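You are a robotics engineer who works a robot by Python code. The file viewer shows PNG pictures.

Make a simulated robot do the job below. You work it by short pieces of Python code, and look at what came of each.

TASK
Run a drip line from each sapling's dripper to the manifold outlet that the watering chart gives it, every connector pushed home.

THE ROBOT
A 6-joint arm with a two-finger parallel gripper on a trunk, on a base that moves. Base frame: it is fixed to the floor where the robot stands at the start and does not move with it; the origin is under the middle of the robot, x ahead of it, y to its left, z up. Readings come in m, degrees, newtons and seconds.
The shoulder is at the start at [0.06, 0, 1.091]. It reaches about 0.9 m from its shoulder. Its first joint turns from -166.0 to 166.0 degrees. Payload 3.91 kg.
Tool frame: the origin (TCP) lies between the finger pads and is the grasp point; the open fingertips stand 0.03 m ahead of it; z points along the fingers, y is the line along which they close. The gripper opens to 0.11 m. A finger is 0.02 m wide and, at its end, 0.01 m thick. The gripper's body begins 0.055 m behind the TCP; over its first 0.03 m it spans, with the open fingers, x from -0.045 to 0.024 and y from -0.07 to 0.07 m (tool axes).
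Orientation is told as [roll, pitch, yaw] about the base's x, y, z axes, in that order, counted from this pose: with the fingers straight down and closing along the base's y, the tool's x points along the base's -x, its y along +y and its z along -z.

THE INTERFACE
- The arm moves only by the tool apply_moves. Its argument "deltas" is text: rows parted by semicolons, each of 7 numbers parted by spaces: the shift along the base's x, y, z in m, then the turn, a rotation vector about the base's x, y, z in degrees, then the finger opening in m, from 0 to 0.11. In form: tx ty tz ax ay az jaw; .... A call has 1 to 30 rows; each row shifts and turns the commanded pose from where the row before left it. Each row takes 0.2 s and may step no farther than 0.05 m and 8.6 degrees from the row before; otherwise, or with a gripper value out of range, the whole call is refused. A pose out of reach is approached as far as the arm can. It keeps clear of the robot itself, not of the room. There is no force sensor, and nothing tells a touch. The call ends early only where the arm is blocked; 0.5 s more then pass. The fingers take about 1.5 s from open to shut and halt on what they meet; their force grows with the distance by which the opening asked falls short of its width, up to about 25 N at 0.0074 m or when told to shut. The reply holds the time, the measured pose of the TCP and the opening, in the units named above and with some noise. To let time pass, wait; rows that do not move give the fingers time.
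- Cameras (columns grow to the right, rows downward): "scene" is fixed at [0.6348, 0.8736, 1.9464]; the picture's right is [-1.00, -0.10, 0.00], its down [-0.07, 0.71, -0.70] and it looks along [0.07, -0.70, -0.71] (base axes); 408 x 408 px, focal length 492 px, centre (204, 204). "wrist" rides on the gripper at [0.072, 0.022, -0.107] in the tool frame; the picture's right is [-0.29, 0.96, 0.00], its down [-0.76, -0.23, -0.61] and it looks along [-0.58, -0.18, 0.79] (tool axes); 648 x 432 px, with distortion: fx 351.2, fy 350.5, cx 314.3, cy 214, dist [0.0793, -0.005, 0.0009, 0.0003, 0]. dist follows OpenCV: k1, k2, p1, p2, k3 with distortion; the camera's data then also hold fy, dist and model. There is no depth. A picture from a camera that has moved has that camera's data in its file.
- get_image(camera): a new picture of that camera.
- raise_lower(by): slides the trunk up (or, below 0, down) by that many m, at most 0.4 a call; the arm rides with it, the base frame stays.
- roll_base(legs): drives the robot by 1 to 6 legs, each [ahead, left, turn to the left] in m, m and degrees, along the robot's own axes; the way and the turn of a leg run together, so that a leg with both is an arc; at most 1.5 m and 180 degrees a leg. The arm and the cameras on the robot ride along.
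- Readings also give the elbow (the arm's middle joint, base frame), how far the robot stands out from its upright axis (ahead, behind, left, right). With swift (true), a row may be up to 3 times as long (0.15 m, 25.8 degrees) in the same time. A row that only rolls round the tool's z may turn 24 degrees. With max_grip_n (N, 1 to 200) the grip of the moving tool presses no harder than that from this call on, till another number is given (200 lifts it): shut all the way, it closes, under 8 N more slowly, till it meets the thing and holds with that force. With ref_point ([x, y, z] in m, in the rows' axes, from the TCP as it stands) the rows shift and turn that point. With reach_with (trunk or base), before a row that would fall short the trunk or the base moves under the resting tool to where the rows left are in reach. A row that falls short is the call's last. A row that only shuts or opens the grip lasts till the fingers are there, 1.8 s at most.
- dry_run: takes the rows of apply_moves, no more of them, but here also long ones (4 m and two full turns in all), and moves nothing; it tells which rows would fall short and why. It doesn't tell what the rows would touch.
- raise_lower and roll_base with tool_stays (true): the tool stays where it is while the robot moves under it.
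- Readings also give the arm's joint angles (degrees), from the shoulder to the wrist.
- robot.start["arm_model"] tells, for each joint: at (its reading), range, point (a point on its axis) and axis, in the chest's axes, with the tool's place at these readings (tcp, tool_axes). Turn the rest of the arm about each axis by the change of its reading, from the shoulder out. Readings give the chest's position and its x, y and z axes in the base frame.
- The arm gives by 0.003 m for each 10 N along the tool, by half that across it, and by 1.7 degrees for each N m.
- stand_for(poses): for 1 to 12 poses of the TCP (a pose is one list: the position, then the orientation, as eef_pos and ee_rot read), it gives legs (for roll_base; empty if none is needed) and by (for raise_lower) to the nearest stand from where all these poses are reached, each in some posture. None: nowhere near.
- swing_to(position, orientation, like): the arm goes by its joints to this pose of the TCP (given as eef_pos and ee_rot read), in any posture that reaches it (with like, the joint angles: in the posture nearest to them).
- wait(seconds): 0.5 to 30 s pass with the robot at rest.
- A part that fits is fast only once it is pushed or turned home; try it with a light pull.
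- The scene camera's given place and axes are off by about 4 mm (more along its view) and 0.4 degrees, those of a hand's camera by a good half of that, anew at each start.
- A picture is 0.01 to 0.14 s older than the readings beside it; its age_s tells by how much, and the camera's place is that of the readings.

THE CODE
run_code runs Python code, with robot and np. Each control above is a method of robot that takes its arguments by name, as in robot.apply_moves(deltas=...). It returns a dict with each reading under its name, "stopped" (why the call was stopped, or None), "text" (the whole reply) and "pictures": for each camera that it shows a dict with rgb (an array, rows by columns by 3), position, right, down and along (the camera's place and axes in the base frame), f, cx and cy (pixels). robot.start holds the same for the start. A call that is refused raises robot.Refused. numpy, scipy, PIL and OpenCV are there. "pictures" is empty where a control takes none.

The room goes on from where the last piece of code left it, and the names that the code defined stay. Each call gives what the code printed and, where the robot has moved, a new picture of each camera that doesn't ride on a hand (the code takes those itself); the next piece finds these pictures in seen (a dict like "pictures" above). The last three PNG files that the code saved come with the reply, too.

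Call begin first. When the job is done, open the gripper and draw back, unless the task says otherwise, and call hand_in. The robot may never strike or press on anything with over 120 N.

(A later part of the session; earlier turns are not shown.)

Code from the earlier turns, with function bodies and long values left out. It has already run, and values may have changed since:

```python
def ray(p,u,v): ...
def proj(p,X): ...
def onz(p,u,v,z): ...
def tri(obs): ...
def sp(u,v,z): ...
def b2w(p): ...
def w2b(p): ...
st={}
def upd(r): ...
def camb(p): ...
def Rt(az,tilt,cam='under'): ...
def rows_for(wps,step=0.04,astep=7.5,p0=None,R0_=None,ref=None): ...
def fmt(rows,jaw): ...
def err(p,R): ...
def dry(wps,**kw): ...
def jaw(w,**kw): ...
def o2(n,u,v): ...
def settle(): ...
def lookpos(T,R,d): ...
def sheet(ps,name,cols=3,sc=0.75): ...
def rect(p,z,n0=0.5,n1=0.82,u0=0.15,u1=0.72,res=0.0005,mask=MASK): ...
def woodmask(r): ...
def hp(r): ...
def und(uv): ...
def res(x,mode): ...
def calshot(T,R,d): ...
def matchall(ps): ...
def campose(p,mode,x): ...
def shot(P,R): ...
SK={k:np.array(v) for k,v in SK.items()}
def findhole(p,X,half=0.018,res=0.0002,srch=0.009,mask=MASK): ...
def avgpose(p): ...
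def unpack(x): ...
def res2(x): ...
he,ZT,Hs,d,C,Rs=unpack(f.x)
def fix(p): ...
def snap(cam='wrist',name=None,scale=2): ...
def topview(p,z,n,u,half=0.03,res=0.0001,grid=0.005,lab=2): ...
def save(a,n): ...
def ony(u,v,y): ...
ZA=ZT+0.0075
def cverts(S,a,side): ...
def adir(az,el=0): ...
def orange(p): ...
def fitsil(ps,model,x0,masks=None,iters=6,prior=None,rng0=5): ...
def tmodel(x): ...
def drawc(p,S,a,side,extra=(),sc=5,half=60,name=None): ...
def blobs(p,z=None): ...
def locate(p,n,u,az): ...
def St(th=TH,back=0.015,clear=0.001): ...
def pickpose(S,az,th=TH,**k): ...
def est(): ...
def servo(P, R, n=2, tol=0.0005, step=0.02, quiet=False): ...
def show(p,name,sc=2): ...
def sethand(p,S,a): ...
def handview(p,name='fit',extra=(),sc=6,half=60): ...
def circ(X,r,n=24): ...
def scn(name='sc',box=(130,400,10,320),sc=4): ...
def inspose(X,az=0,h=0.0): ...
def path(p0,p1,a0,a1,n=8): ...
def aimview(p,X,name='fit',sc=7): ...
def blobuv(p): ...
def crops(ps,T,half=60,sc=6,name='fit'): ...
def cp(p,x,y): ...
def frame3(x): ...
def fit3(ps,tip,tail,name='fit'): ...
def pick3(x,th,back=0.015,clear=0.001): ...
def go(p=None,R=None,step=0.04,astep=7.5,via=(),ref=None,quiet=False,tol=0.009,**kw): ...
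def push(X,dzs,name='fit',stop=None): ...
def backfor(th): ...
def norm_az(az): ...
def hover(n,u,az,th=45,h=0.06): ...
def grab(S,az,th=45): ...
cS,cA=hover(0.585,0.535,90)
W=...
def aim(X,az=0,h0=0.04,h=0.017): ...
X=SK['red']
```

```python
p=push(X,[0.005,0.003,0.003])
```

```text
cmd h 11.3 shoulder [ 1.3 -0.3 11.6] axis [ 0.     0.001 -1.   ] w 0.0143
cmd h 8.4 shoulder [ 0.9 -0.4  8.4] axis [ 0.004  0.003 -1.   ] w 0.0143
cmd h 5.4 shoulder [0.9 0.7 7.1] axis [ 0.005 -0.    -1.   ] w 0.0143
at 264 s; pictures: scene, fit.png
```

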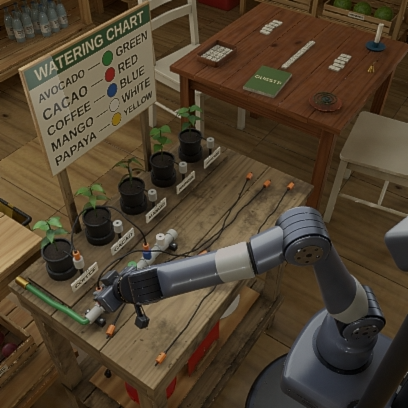

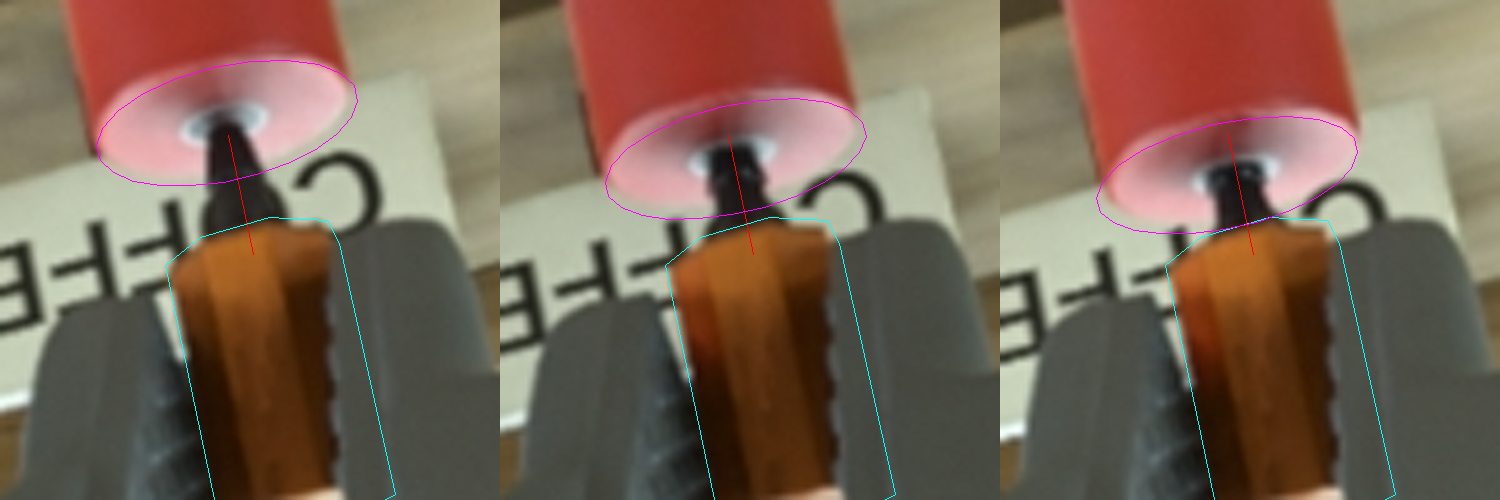

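```python
p=push(X,[0.004,0.003,0.002,0.0015,0.0015,0.0015],stop=-3)
```

```text
cmd h 1.5 shoulder [1.1 0.7 4.1] axis [ 0.008  0.    -1.   ] w 0.0143
cmd h -1.4 shoulder [ 0.9 -0.1  3. ] axis [ 0.014  0.002 -1.   ] w 0.0143
cmd h -3.5 shoulder [0.7 0.  0.1] axis [ 0.012  0.001 -1.   ] w 0.0143
cmd h -5.0 shoulder [0.9 0.7 0.2] axis [ 0.011  0.002 -1.   ] w 0.0143
cmd h -6.4 shoulder [ 1.1  0.2 -0.9] axis [ 0.014  0.006 -1.   ] w 0.0143
cmd h -7.9 shoulder [ 1.1  0.3 -1. ] axis [ 0.015  0.005 -1.   ] w 0.0143
at 271 s; pictures: scene, fit.png
```

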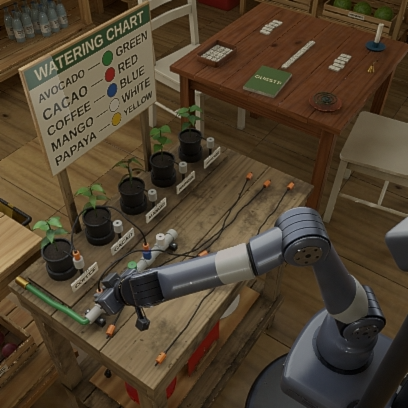

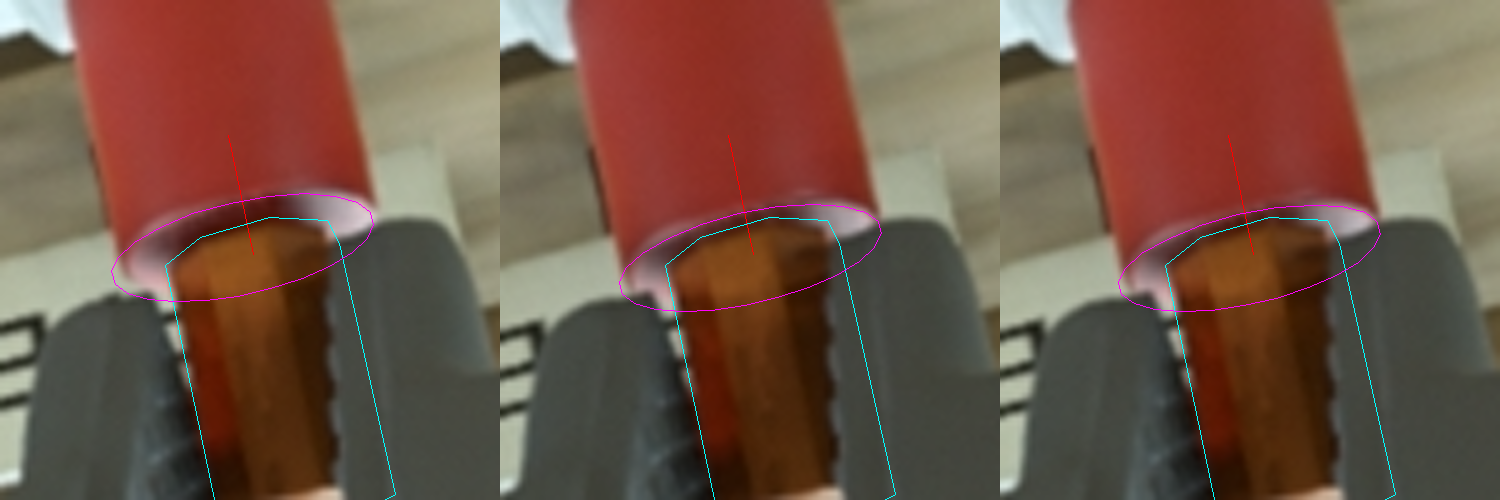

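```python
def finish(X,back=(-0.05,0,0.02)):
    ch=(st['cp']-st['off'][0]+st['cR']@st['off'][1].T@st['hS']-X)[2]
    p=push(X,[ch-0.0010,0.003],name='fit')
    jaw(0.035)
    go(st['cp']+back,step=0.015,quiet=True);p=est();show(p,'h');return p
p=finish(X)
go([0.58,0.62,1.02],step=0.03)
W=path(st['cp'],[0.58,0.42,1.03],(0,45),(60,-10),n=4);go(*W[-1],via=W[:-1])
p=est();show(p,'v1');print(blobs(p));scn();
```

```text
cmd h 0.9 shoulder [ 1.2  0.5 -1.2] axis [-0.004 -0.    -1.   ] w 0.0143
cmd h -1.9 shoulder [ 1.8  0.3 -1.1] axis [ 0.006  0.001 -1.   ] w 0.0143
jaw 0.0352 None
at [0.5761 0.6177 1.0224] cmd-meas [ 3.9  2.3 -2.4] [-0.6  0.7  0.7] w 0.0352 q [-51.7, 15.4, 0.0, 84.1, -42.0, 56.4, 68.1]
at [0.577  0.4182 1.0323] cmd-meas [ 3.   1.8 -2.3] [-0.4  0.3  1.2] w 0.0352 q [-18.8, 19.6, 0.0, 67.2, -6.2, 100.4, -40.9]
[(array([0.6223, 0.348 , 0.8497]), np.int32(568)), (array([0.6357, 0.3914, 0.8497]), np.int32(493))]
at 280 s; pictures: scene, h.png, v1.png, sc.png
```

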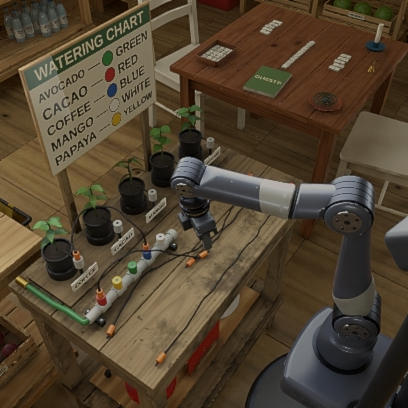

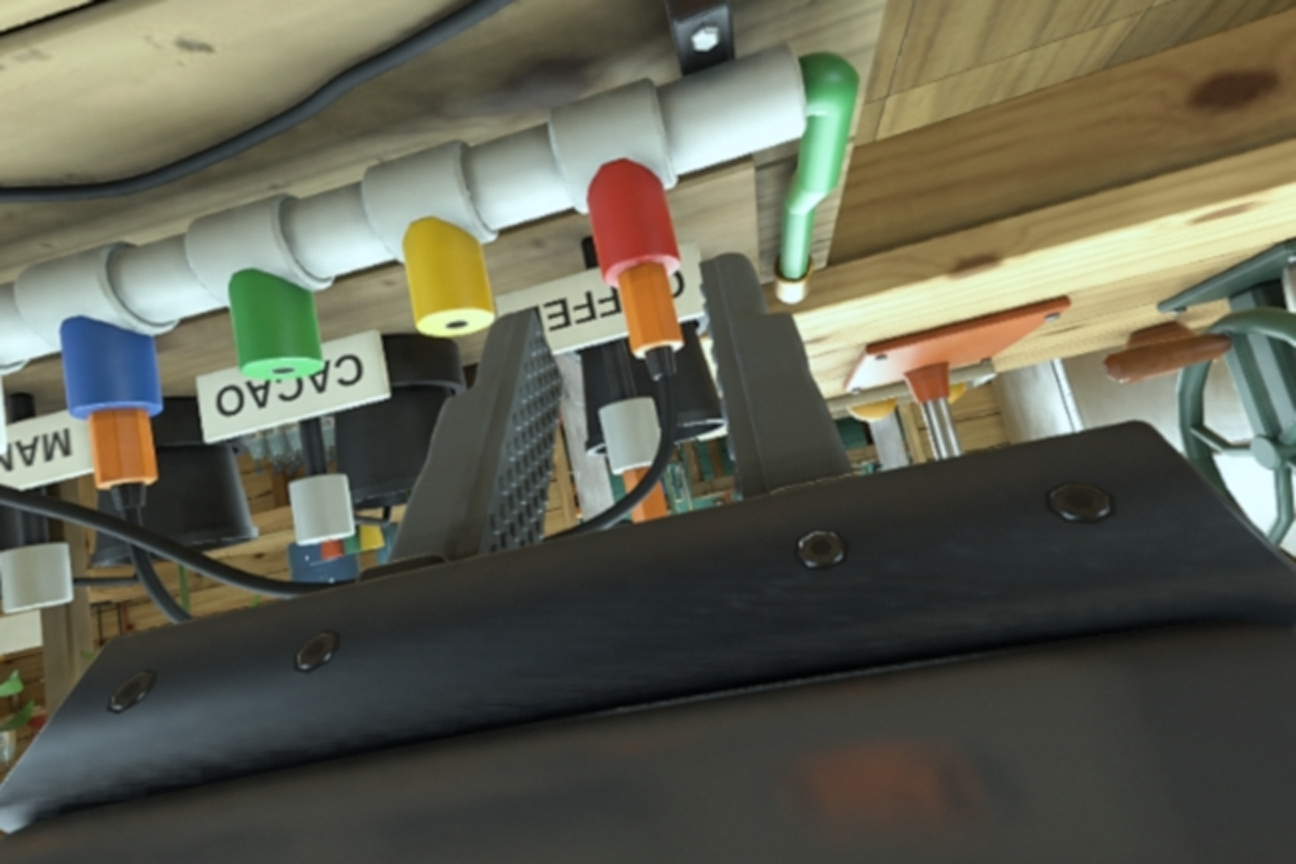

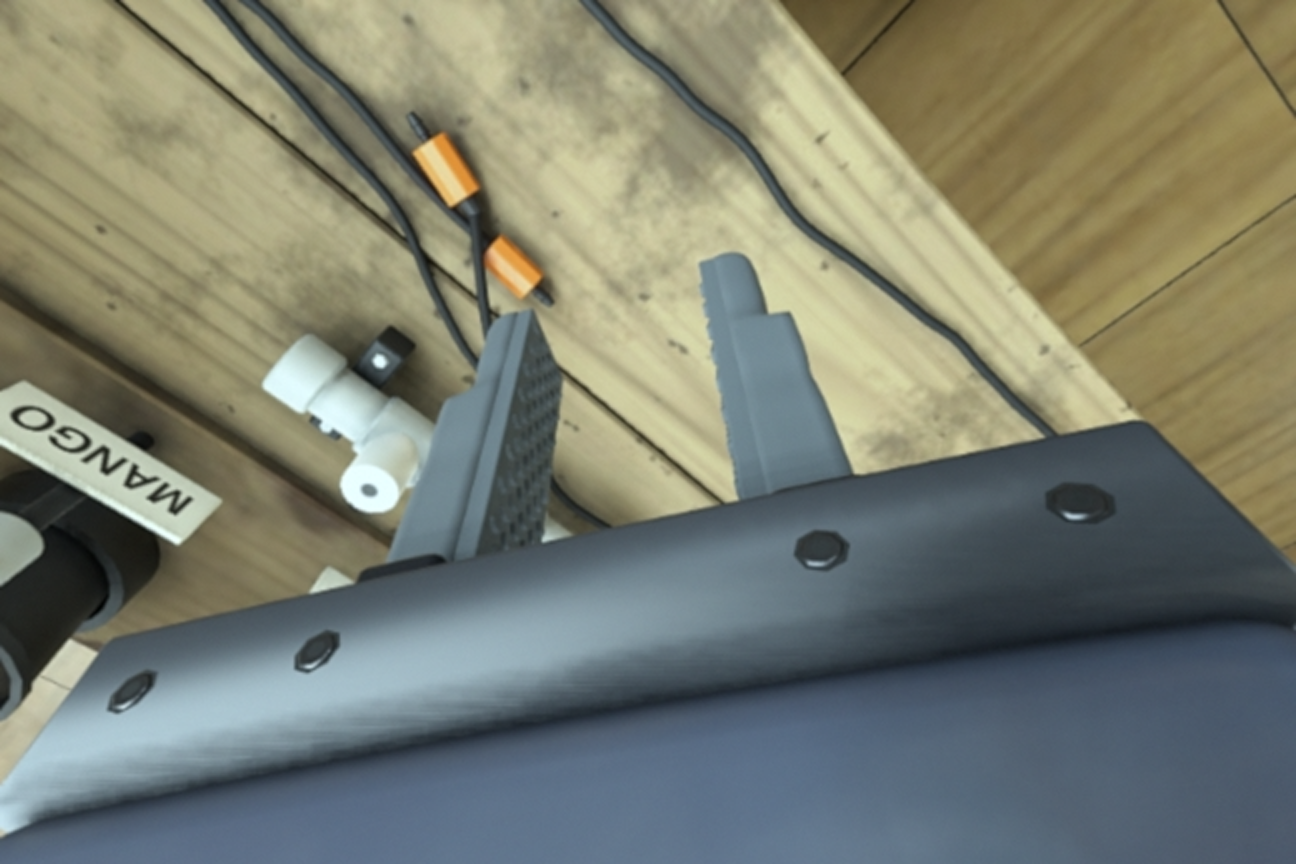

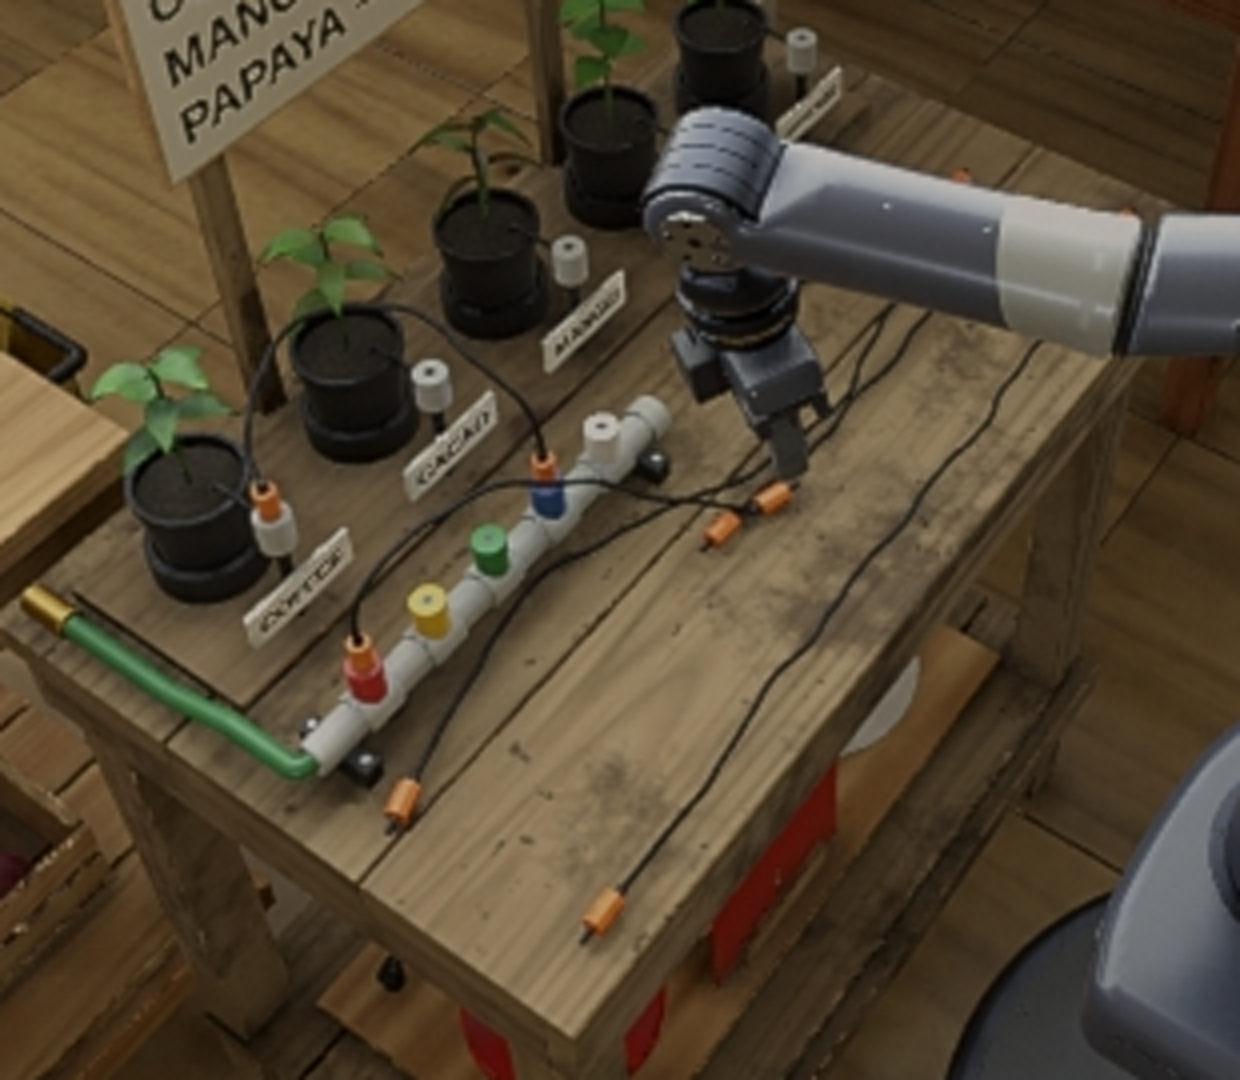

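```python
S,az=locate(p,0.622,0.348,-100)
R=Rt(az,0,'top');Cc=S-0.012*adir(az);P=np.array([Cc[0],Cc[1],ZT+0.03+0.0052])
p=servo(P+[0,0,0.06],R,n=0,step=0.03)
p=servo(P+[0,0,0.02],R,n=1)
S,az=locate(p,*Cc[:2],az);show(p,'h');scn();
```

```text
conn [0.6199 0.338  0.8477] az -107.6 41 0.51
servo 0 ep [0.623  0.3486 0.9365] err mm [ 0.4  0.8 -1.2] [0.3 0.  0.1] w 0.0352 [-5.5, 23.3, 0.0, 78.3, -0.2, 78.3, -66.9]
servo 1 ep [0.6225 0.3494 0.8955] err mm [ 1.   0.  -0.2] [ 0.4 -0.   0.1] w 0.0352 [-5.7, 25.4, 0.0, 82.7, -0.3, 71.9, -66.7]
conn [0.6189 0.3364 0.8477] az -107.4 79 0.5
at 285 s; pictures: scene, fit.png, h.png, sc.png
```

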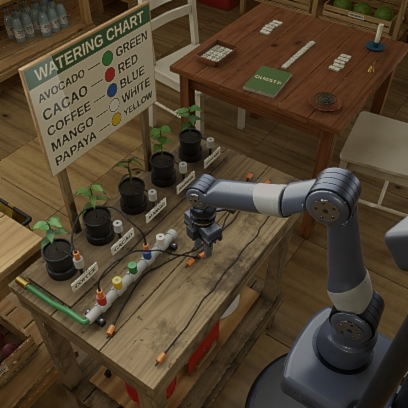

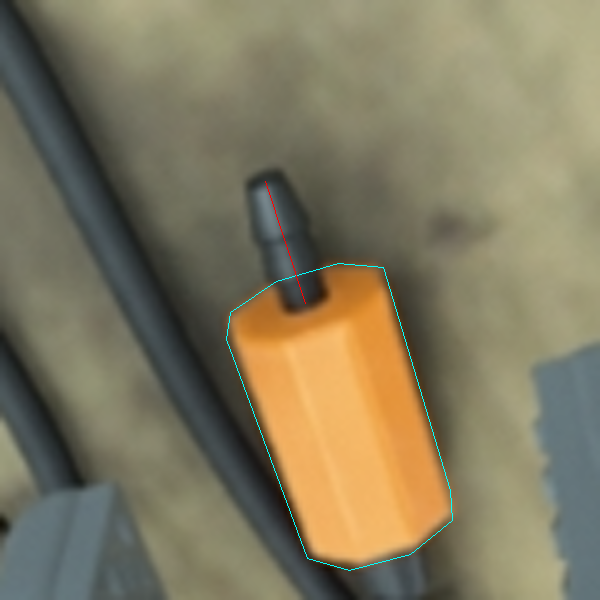

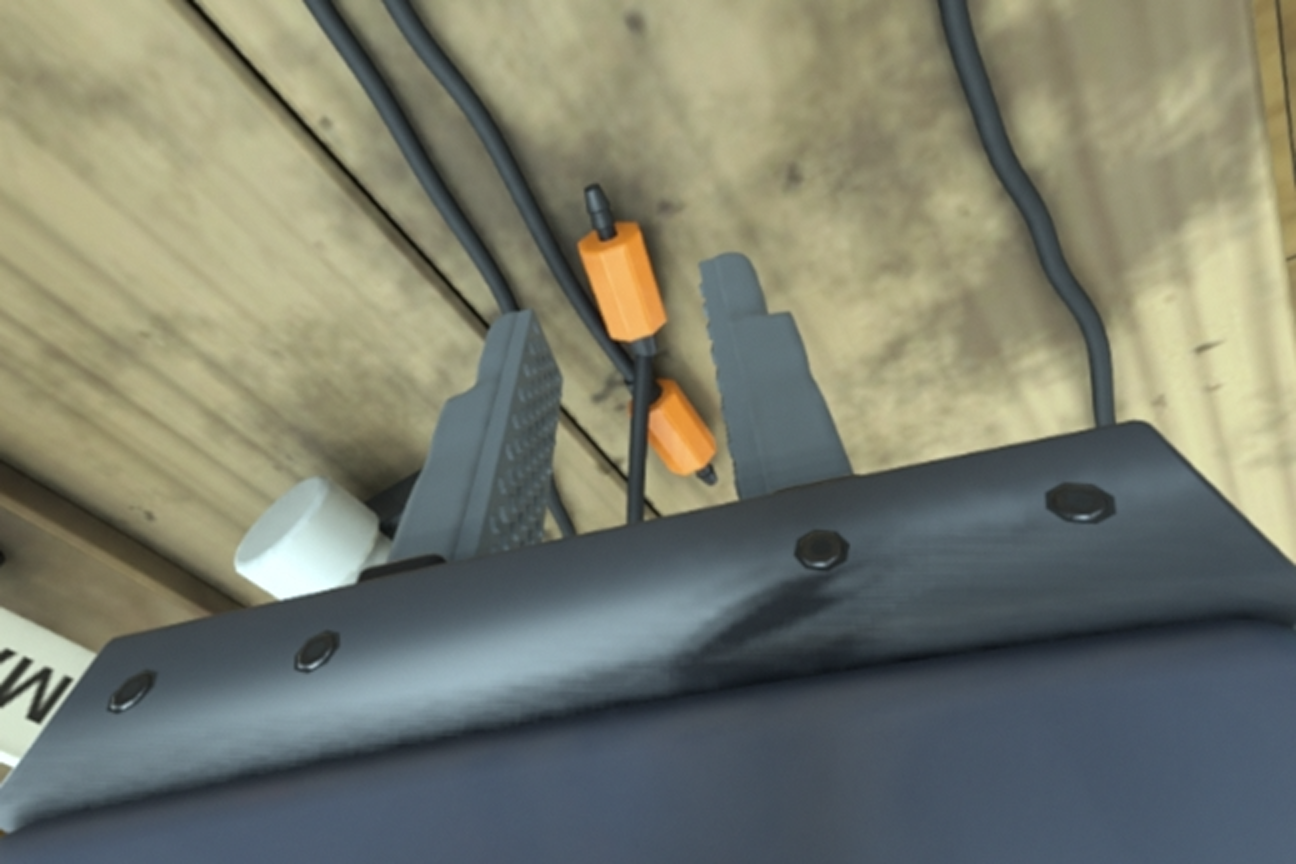

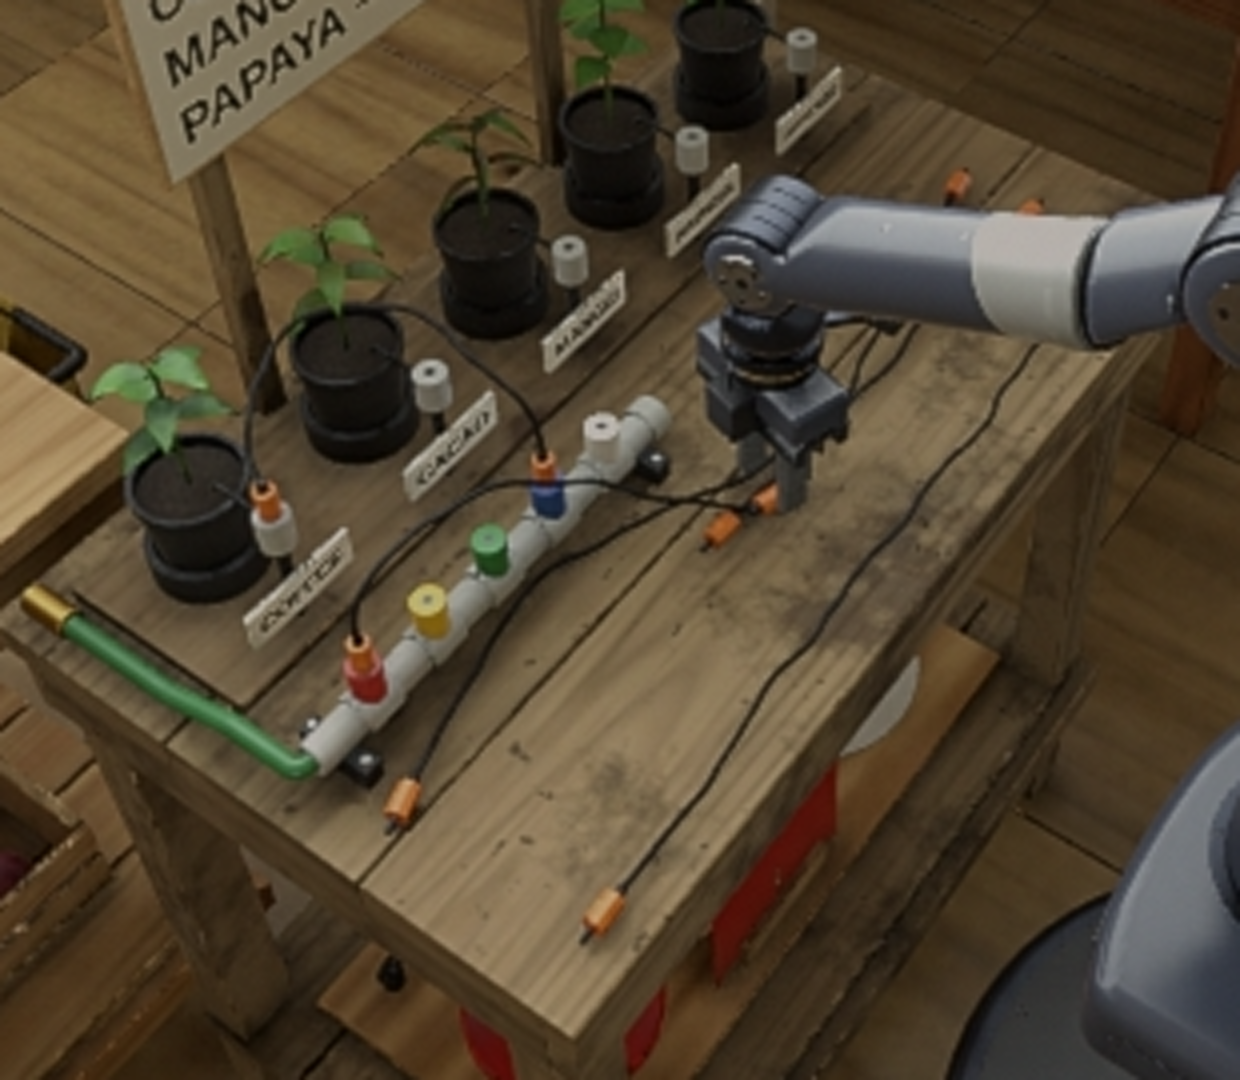

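```python
R=Rt(az,0,'top');Cc=S-0.011*adir(az);P=np.array([Cc[0],Cc[1],ZT+0.03+0.0052])
p=servo(P,R,n=1,step=0.01)
jaw(0.0,max_grip_n=12)
R2=Rt(-112,0,'top');P2=np.array([0.587,0.350,P[2]])
p=servo(P+[-0.005,0,0.005],R,n=0,step=0.005)
p=servo(P2+[0,0,0.005],R2,n=0,step=0.01)
p=servo(P2+[0,0,0.0005],R2,n=0,step=0.005);show(p,'v1')
jaw(0.035,max_grip_n=200)
go(st['cp']+[0,0,0.04],step=0.015);p=est();S,az=locate(p,0.587,0.35,-112);show(p,'h')
```

```text
servo 1 ep [0.6213 0.3484 0.8756] err mm [ 0.9 -1.5 -0.2] [-0.1 -0.1 -0.1] w 0.0352 [-5.4, 26.5, 0.0, 84.8, 0.1, 68.8, -67.5]
jaw 0.0169 None
servo 0 ep [0.6173 0.3467 0.8806] err mm [-0.1  0.2 -0.2] [-0.1  0.1 -0.1] w 0.0169 [-5.2, 25.4, 0.0, 85.3, 0.2, 69.1, -67.7]
servo 0 ep [0.5868 0.3508 0.8806] err mm [ 0.2 -0.8 -0.2] [0.1 0.1 0.1] w 0.017 [-6.2, 21.2, 0.0, 91.3, -0.1, 67.3, -62.0]
servo 0 ep [0.5881 0.3497 0.8754] err mm [-1.1  0.3  0.5] [-0.3 -0.2  0.1] w 0.0171 [-5.8, 21.8, 0.0, 91.4, 0.4, 66.8, -62.4]
jaw 0.0351 None
at [0.5872 0.3512 0.9163] cmd-meas [ 4.   1.8 -1.8] [-0.5  0.   1.3] w 0.0351 q [-5.9, 19.1, 0.0, 87.5, 0.3, 73.5, -62.3]
conn [0.5804 0.339  0.8477] az -113.1 57 0.27
at 302 s; pictures: scene, v1.png, fit.png, h.png
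```

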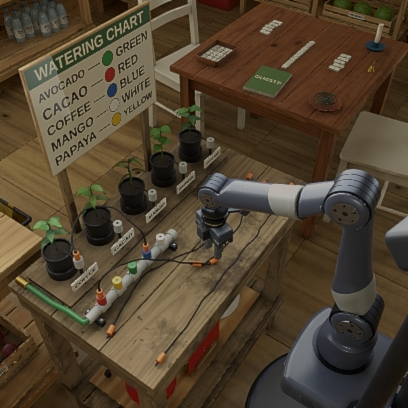

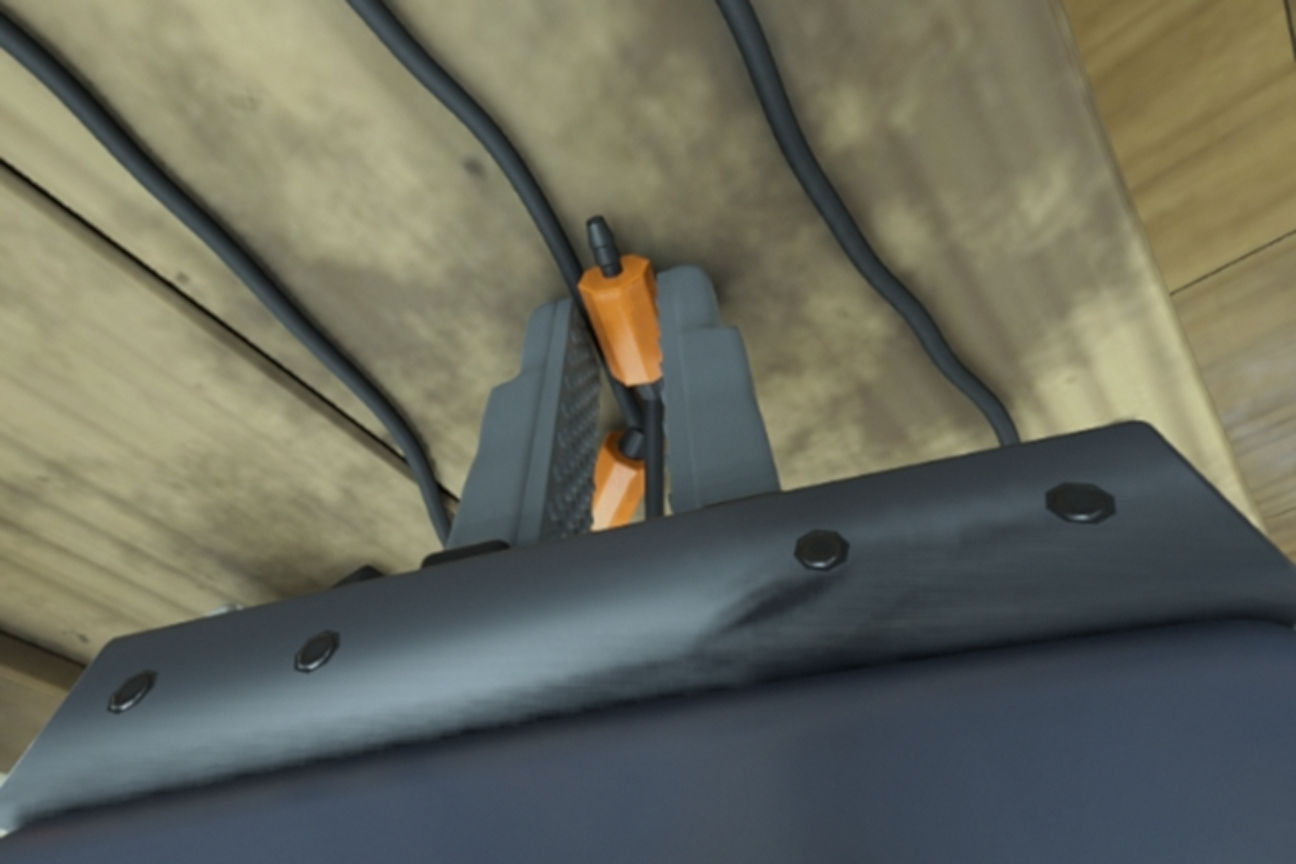

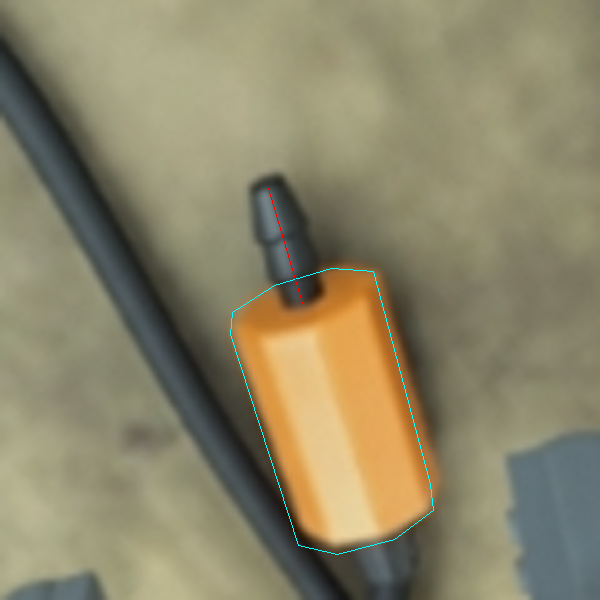

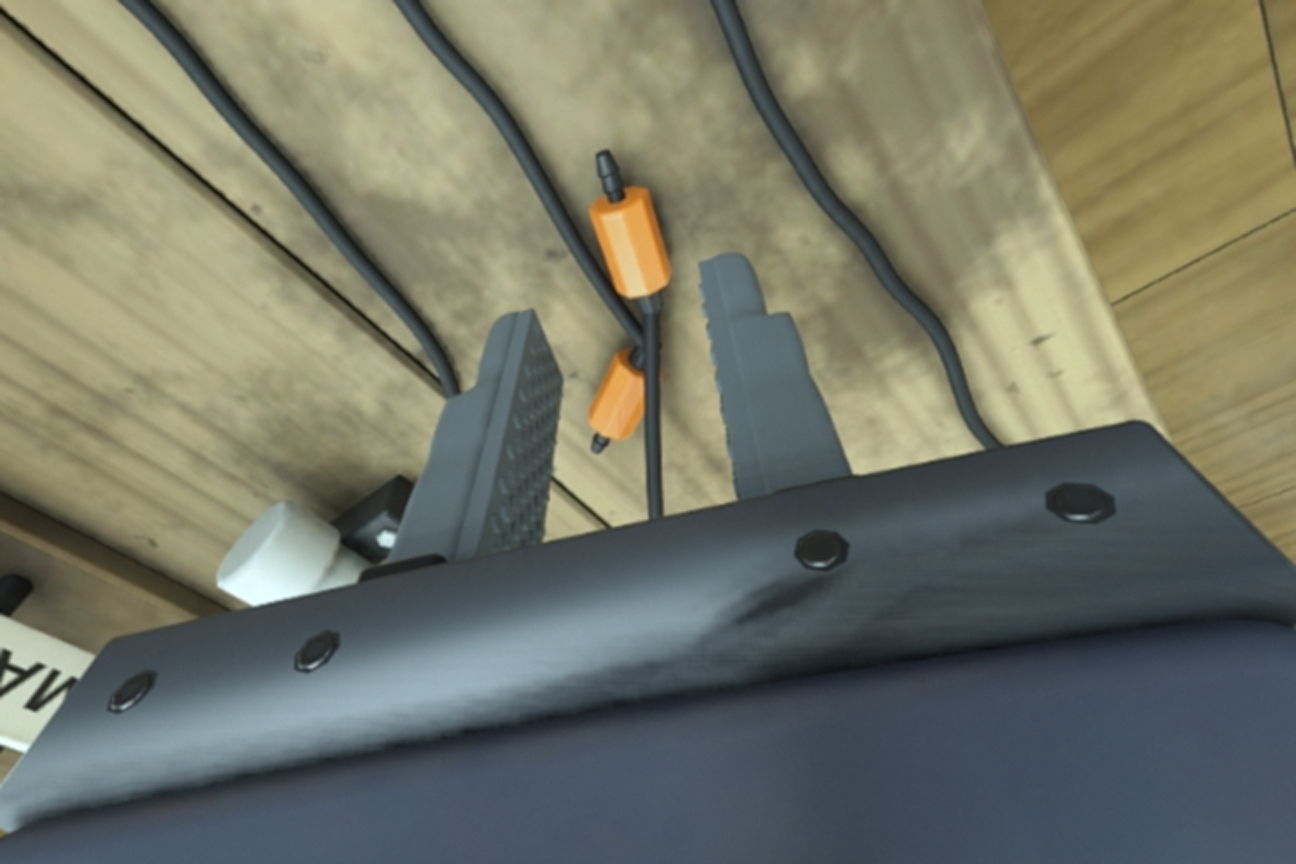

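```python
save(topview(p,0.843,0.60,0.33,half=0.075,res=0.00015,grid=.01,lab=1),'top')
```

```text
at 302 s; pictures: top.png
```

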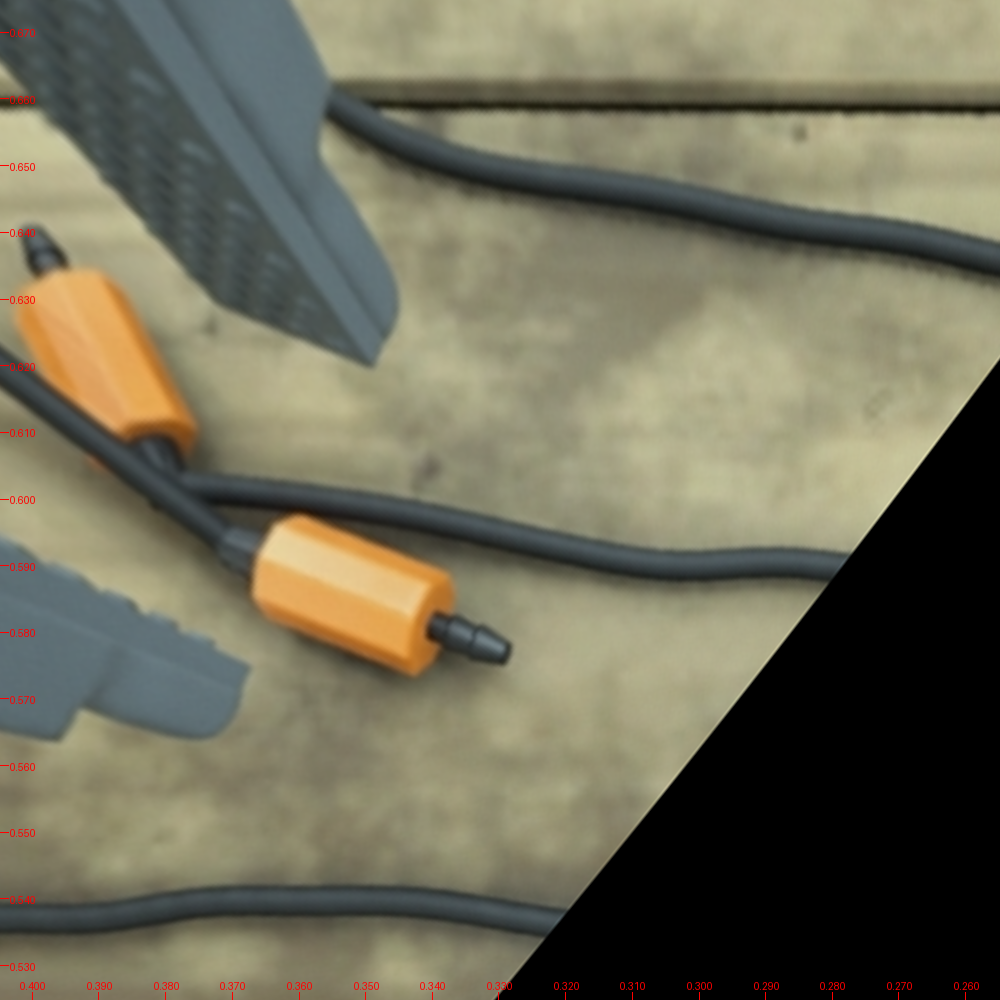

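```python
jaw(0.016)
R=Rt(-98,0,'top');P=np.array([0.5912,0.308,ZT+0.031])
p=servo(P+[0,0,0.02],R,n=1)
p=servo(P,R,n=1,step=0.01);show(p,'v1')
jaw(0.007)
p=servo(P+[0.036,0,0],Rt(-102,0,'top'),n=0,step=0.008)
jaw(0.014)
go(st['cp']+[0,0,0.05],step=0.015);jaw(0.035)
go([0.585,0.34,0.95],Rt(-113,15,'top'));p=est();S,az=locate(p,0.585,0.35,-113);show(p,'h')
```

```text
jaw 0.016 None
servo 1 ep [0.5903 0.3071 0.8904] err mm [0.9 0.9 0.7] [-0.1  0.2 -0. ] w 0.016 [0.0, 20.6, 0.0, 90.1, 0.2, 69.0, -82.4]
servo 1 ep [0.5909 0.3065 0.8714] err mm [ 0.3  1.5 -0.2] [ 0.2 -0.3 -0. ] w 0.016 [-0.1, 22.5, 0.0, 91.5, -0.2, 66.2, -82.2]
jaw 0.008 None
servo 0 ep [0.6267 0.3087 0.8703] err mm [ 0.5 -0.7  0.9] [-0.2  0.3 -0. ] w 0.007 [-0.1, 27.2, 0.0, 84.6, 0.3, 67.9, -78.2]
jaw 0.0138 None
at [0.6272 0.308  0.9212] cmd-meas [ 3.8  4.  -2.1] [-0.6  0.2  1.1] w 0.0138 q [-0.1, 24.2, 0.0, 79.7, 0.2, 75.8, -78.1]
jaw 0.0346 None
at [0.5833 0.3368 0.9516] cmd-meas [ 1.7  3.2 -1.6] [-0.1  0.6  1.4] w 0.0346 q [-10.6, 20.4, 0.0, 80.5, -12.3, 87.2, -53.7]
conn [0.5815 0.3384 0.8477] az -111.5 57 0.48
at 315 s; pictures: scene, v1.png, fit.png, h.png
```

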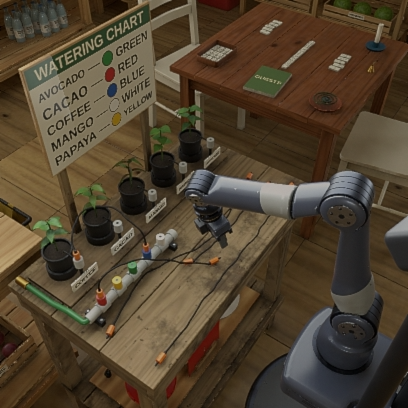

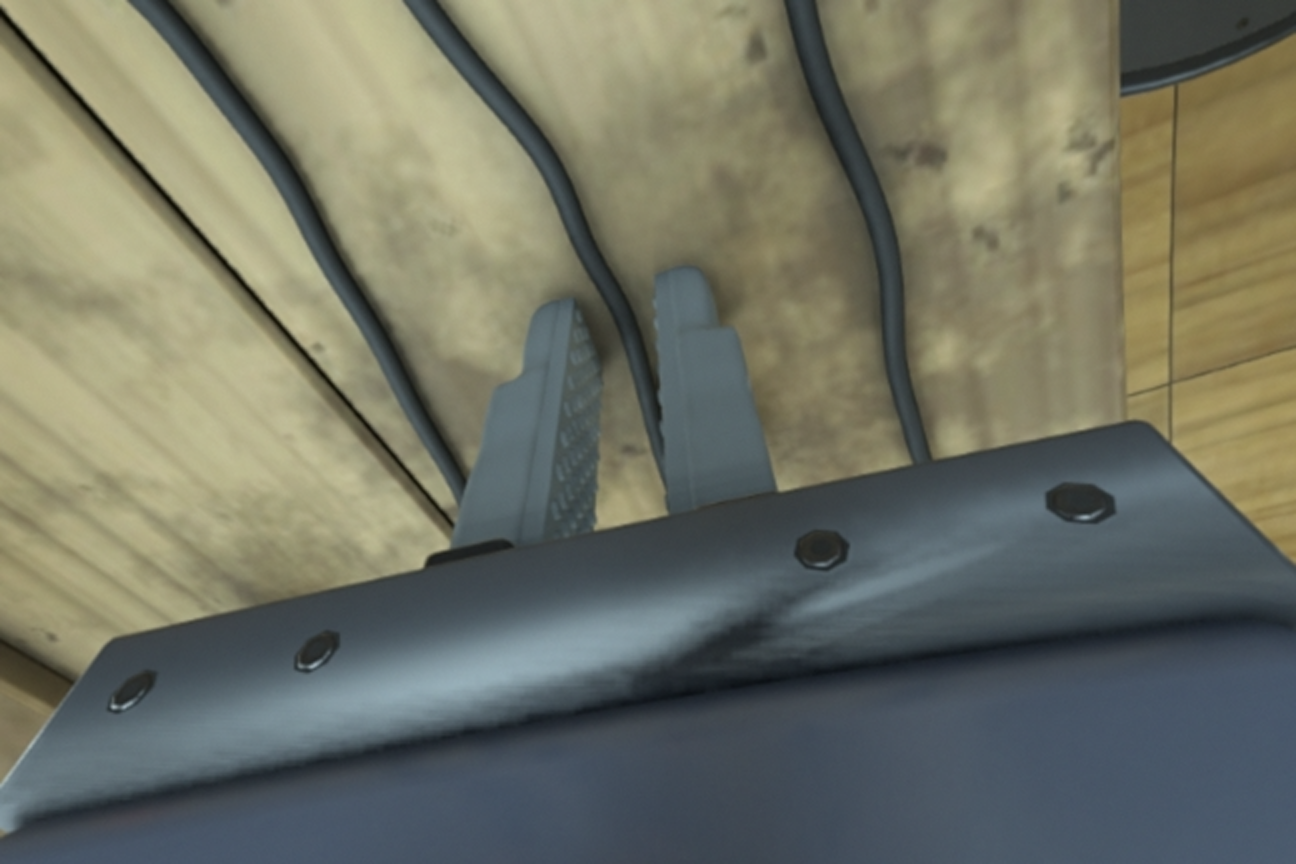

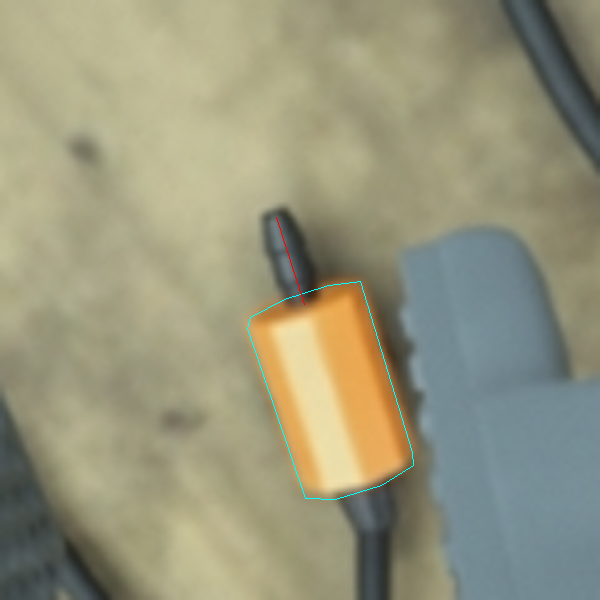

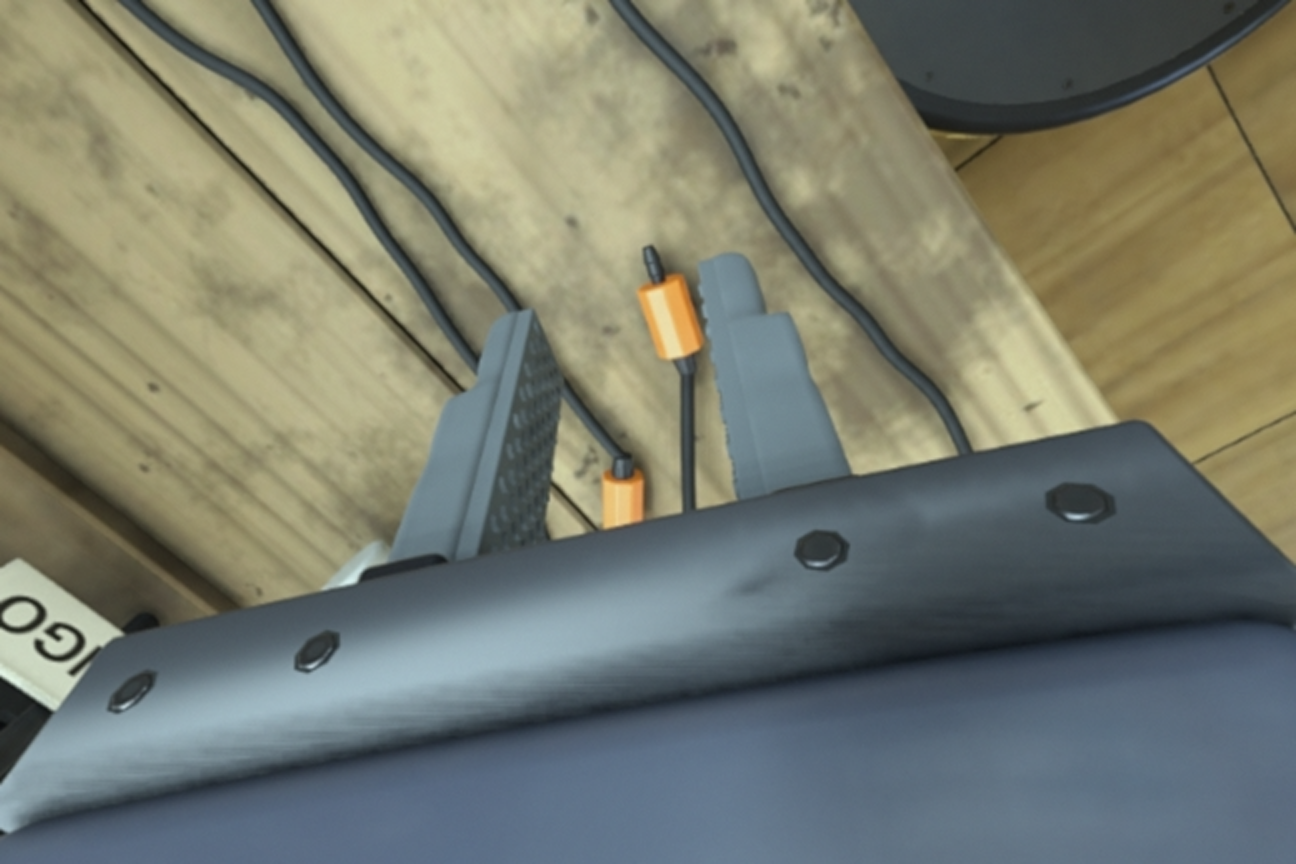

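```python
go([0.60,0.36,1.08],Rt(40,10));jaw(0.11)
go([0.68,0.40,1.10],Rt(20,35));v1=est();show(v1,'v1')
go([0.66,0.58,1.12],Rt(-10,35));v2=est();show(v2,'v2');s_=scn()
```

```text
at [0.5972 0.3574 1.0825] cmd-meas [ 2.8  2.6 -2.5] [-0.5  0.4  1. ] w 0.0346 q [-3.8, 12.2, 0.0, 67.6, 6.3, 91.6, -34.8]
jaw 0.11 None
at [0.6777 0.3974 1.1021] cmd-meas [ 2.3  2.6 -2.1] [-0.7  0.2  0.8] w 0.11 q [-7.4, 12.0, 0.0, 70.4, 8.3, 63.1, -13.2]
at [0.6571 0.5779 1.1229] cmd-meas [ 2.9  2.1 -2.9] [-0.3  0.5  1. ] w 0.11 q [-39.4, 24.7, 0.0, 51.0, -26.5, 80.6, 49.1]
at 322 s; pictures: scene, v1.png, v2.png, sc.png
```

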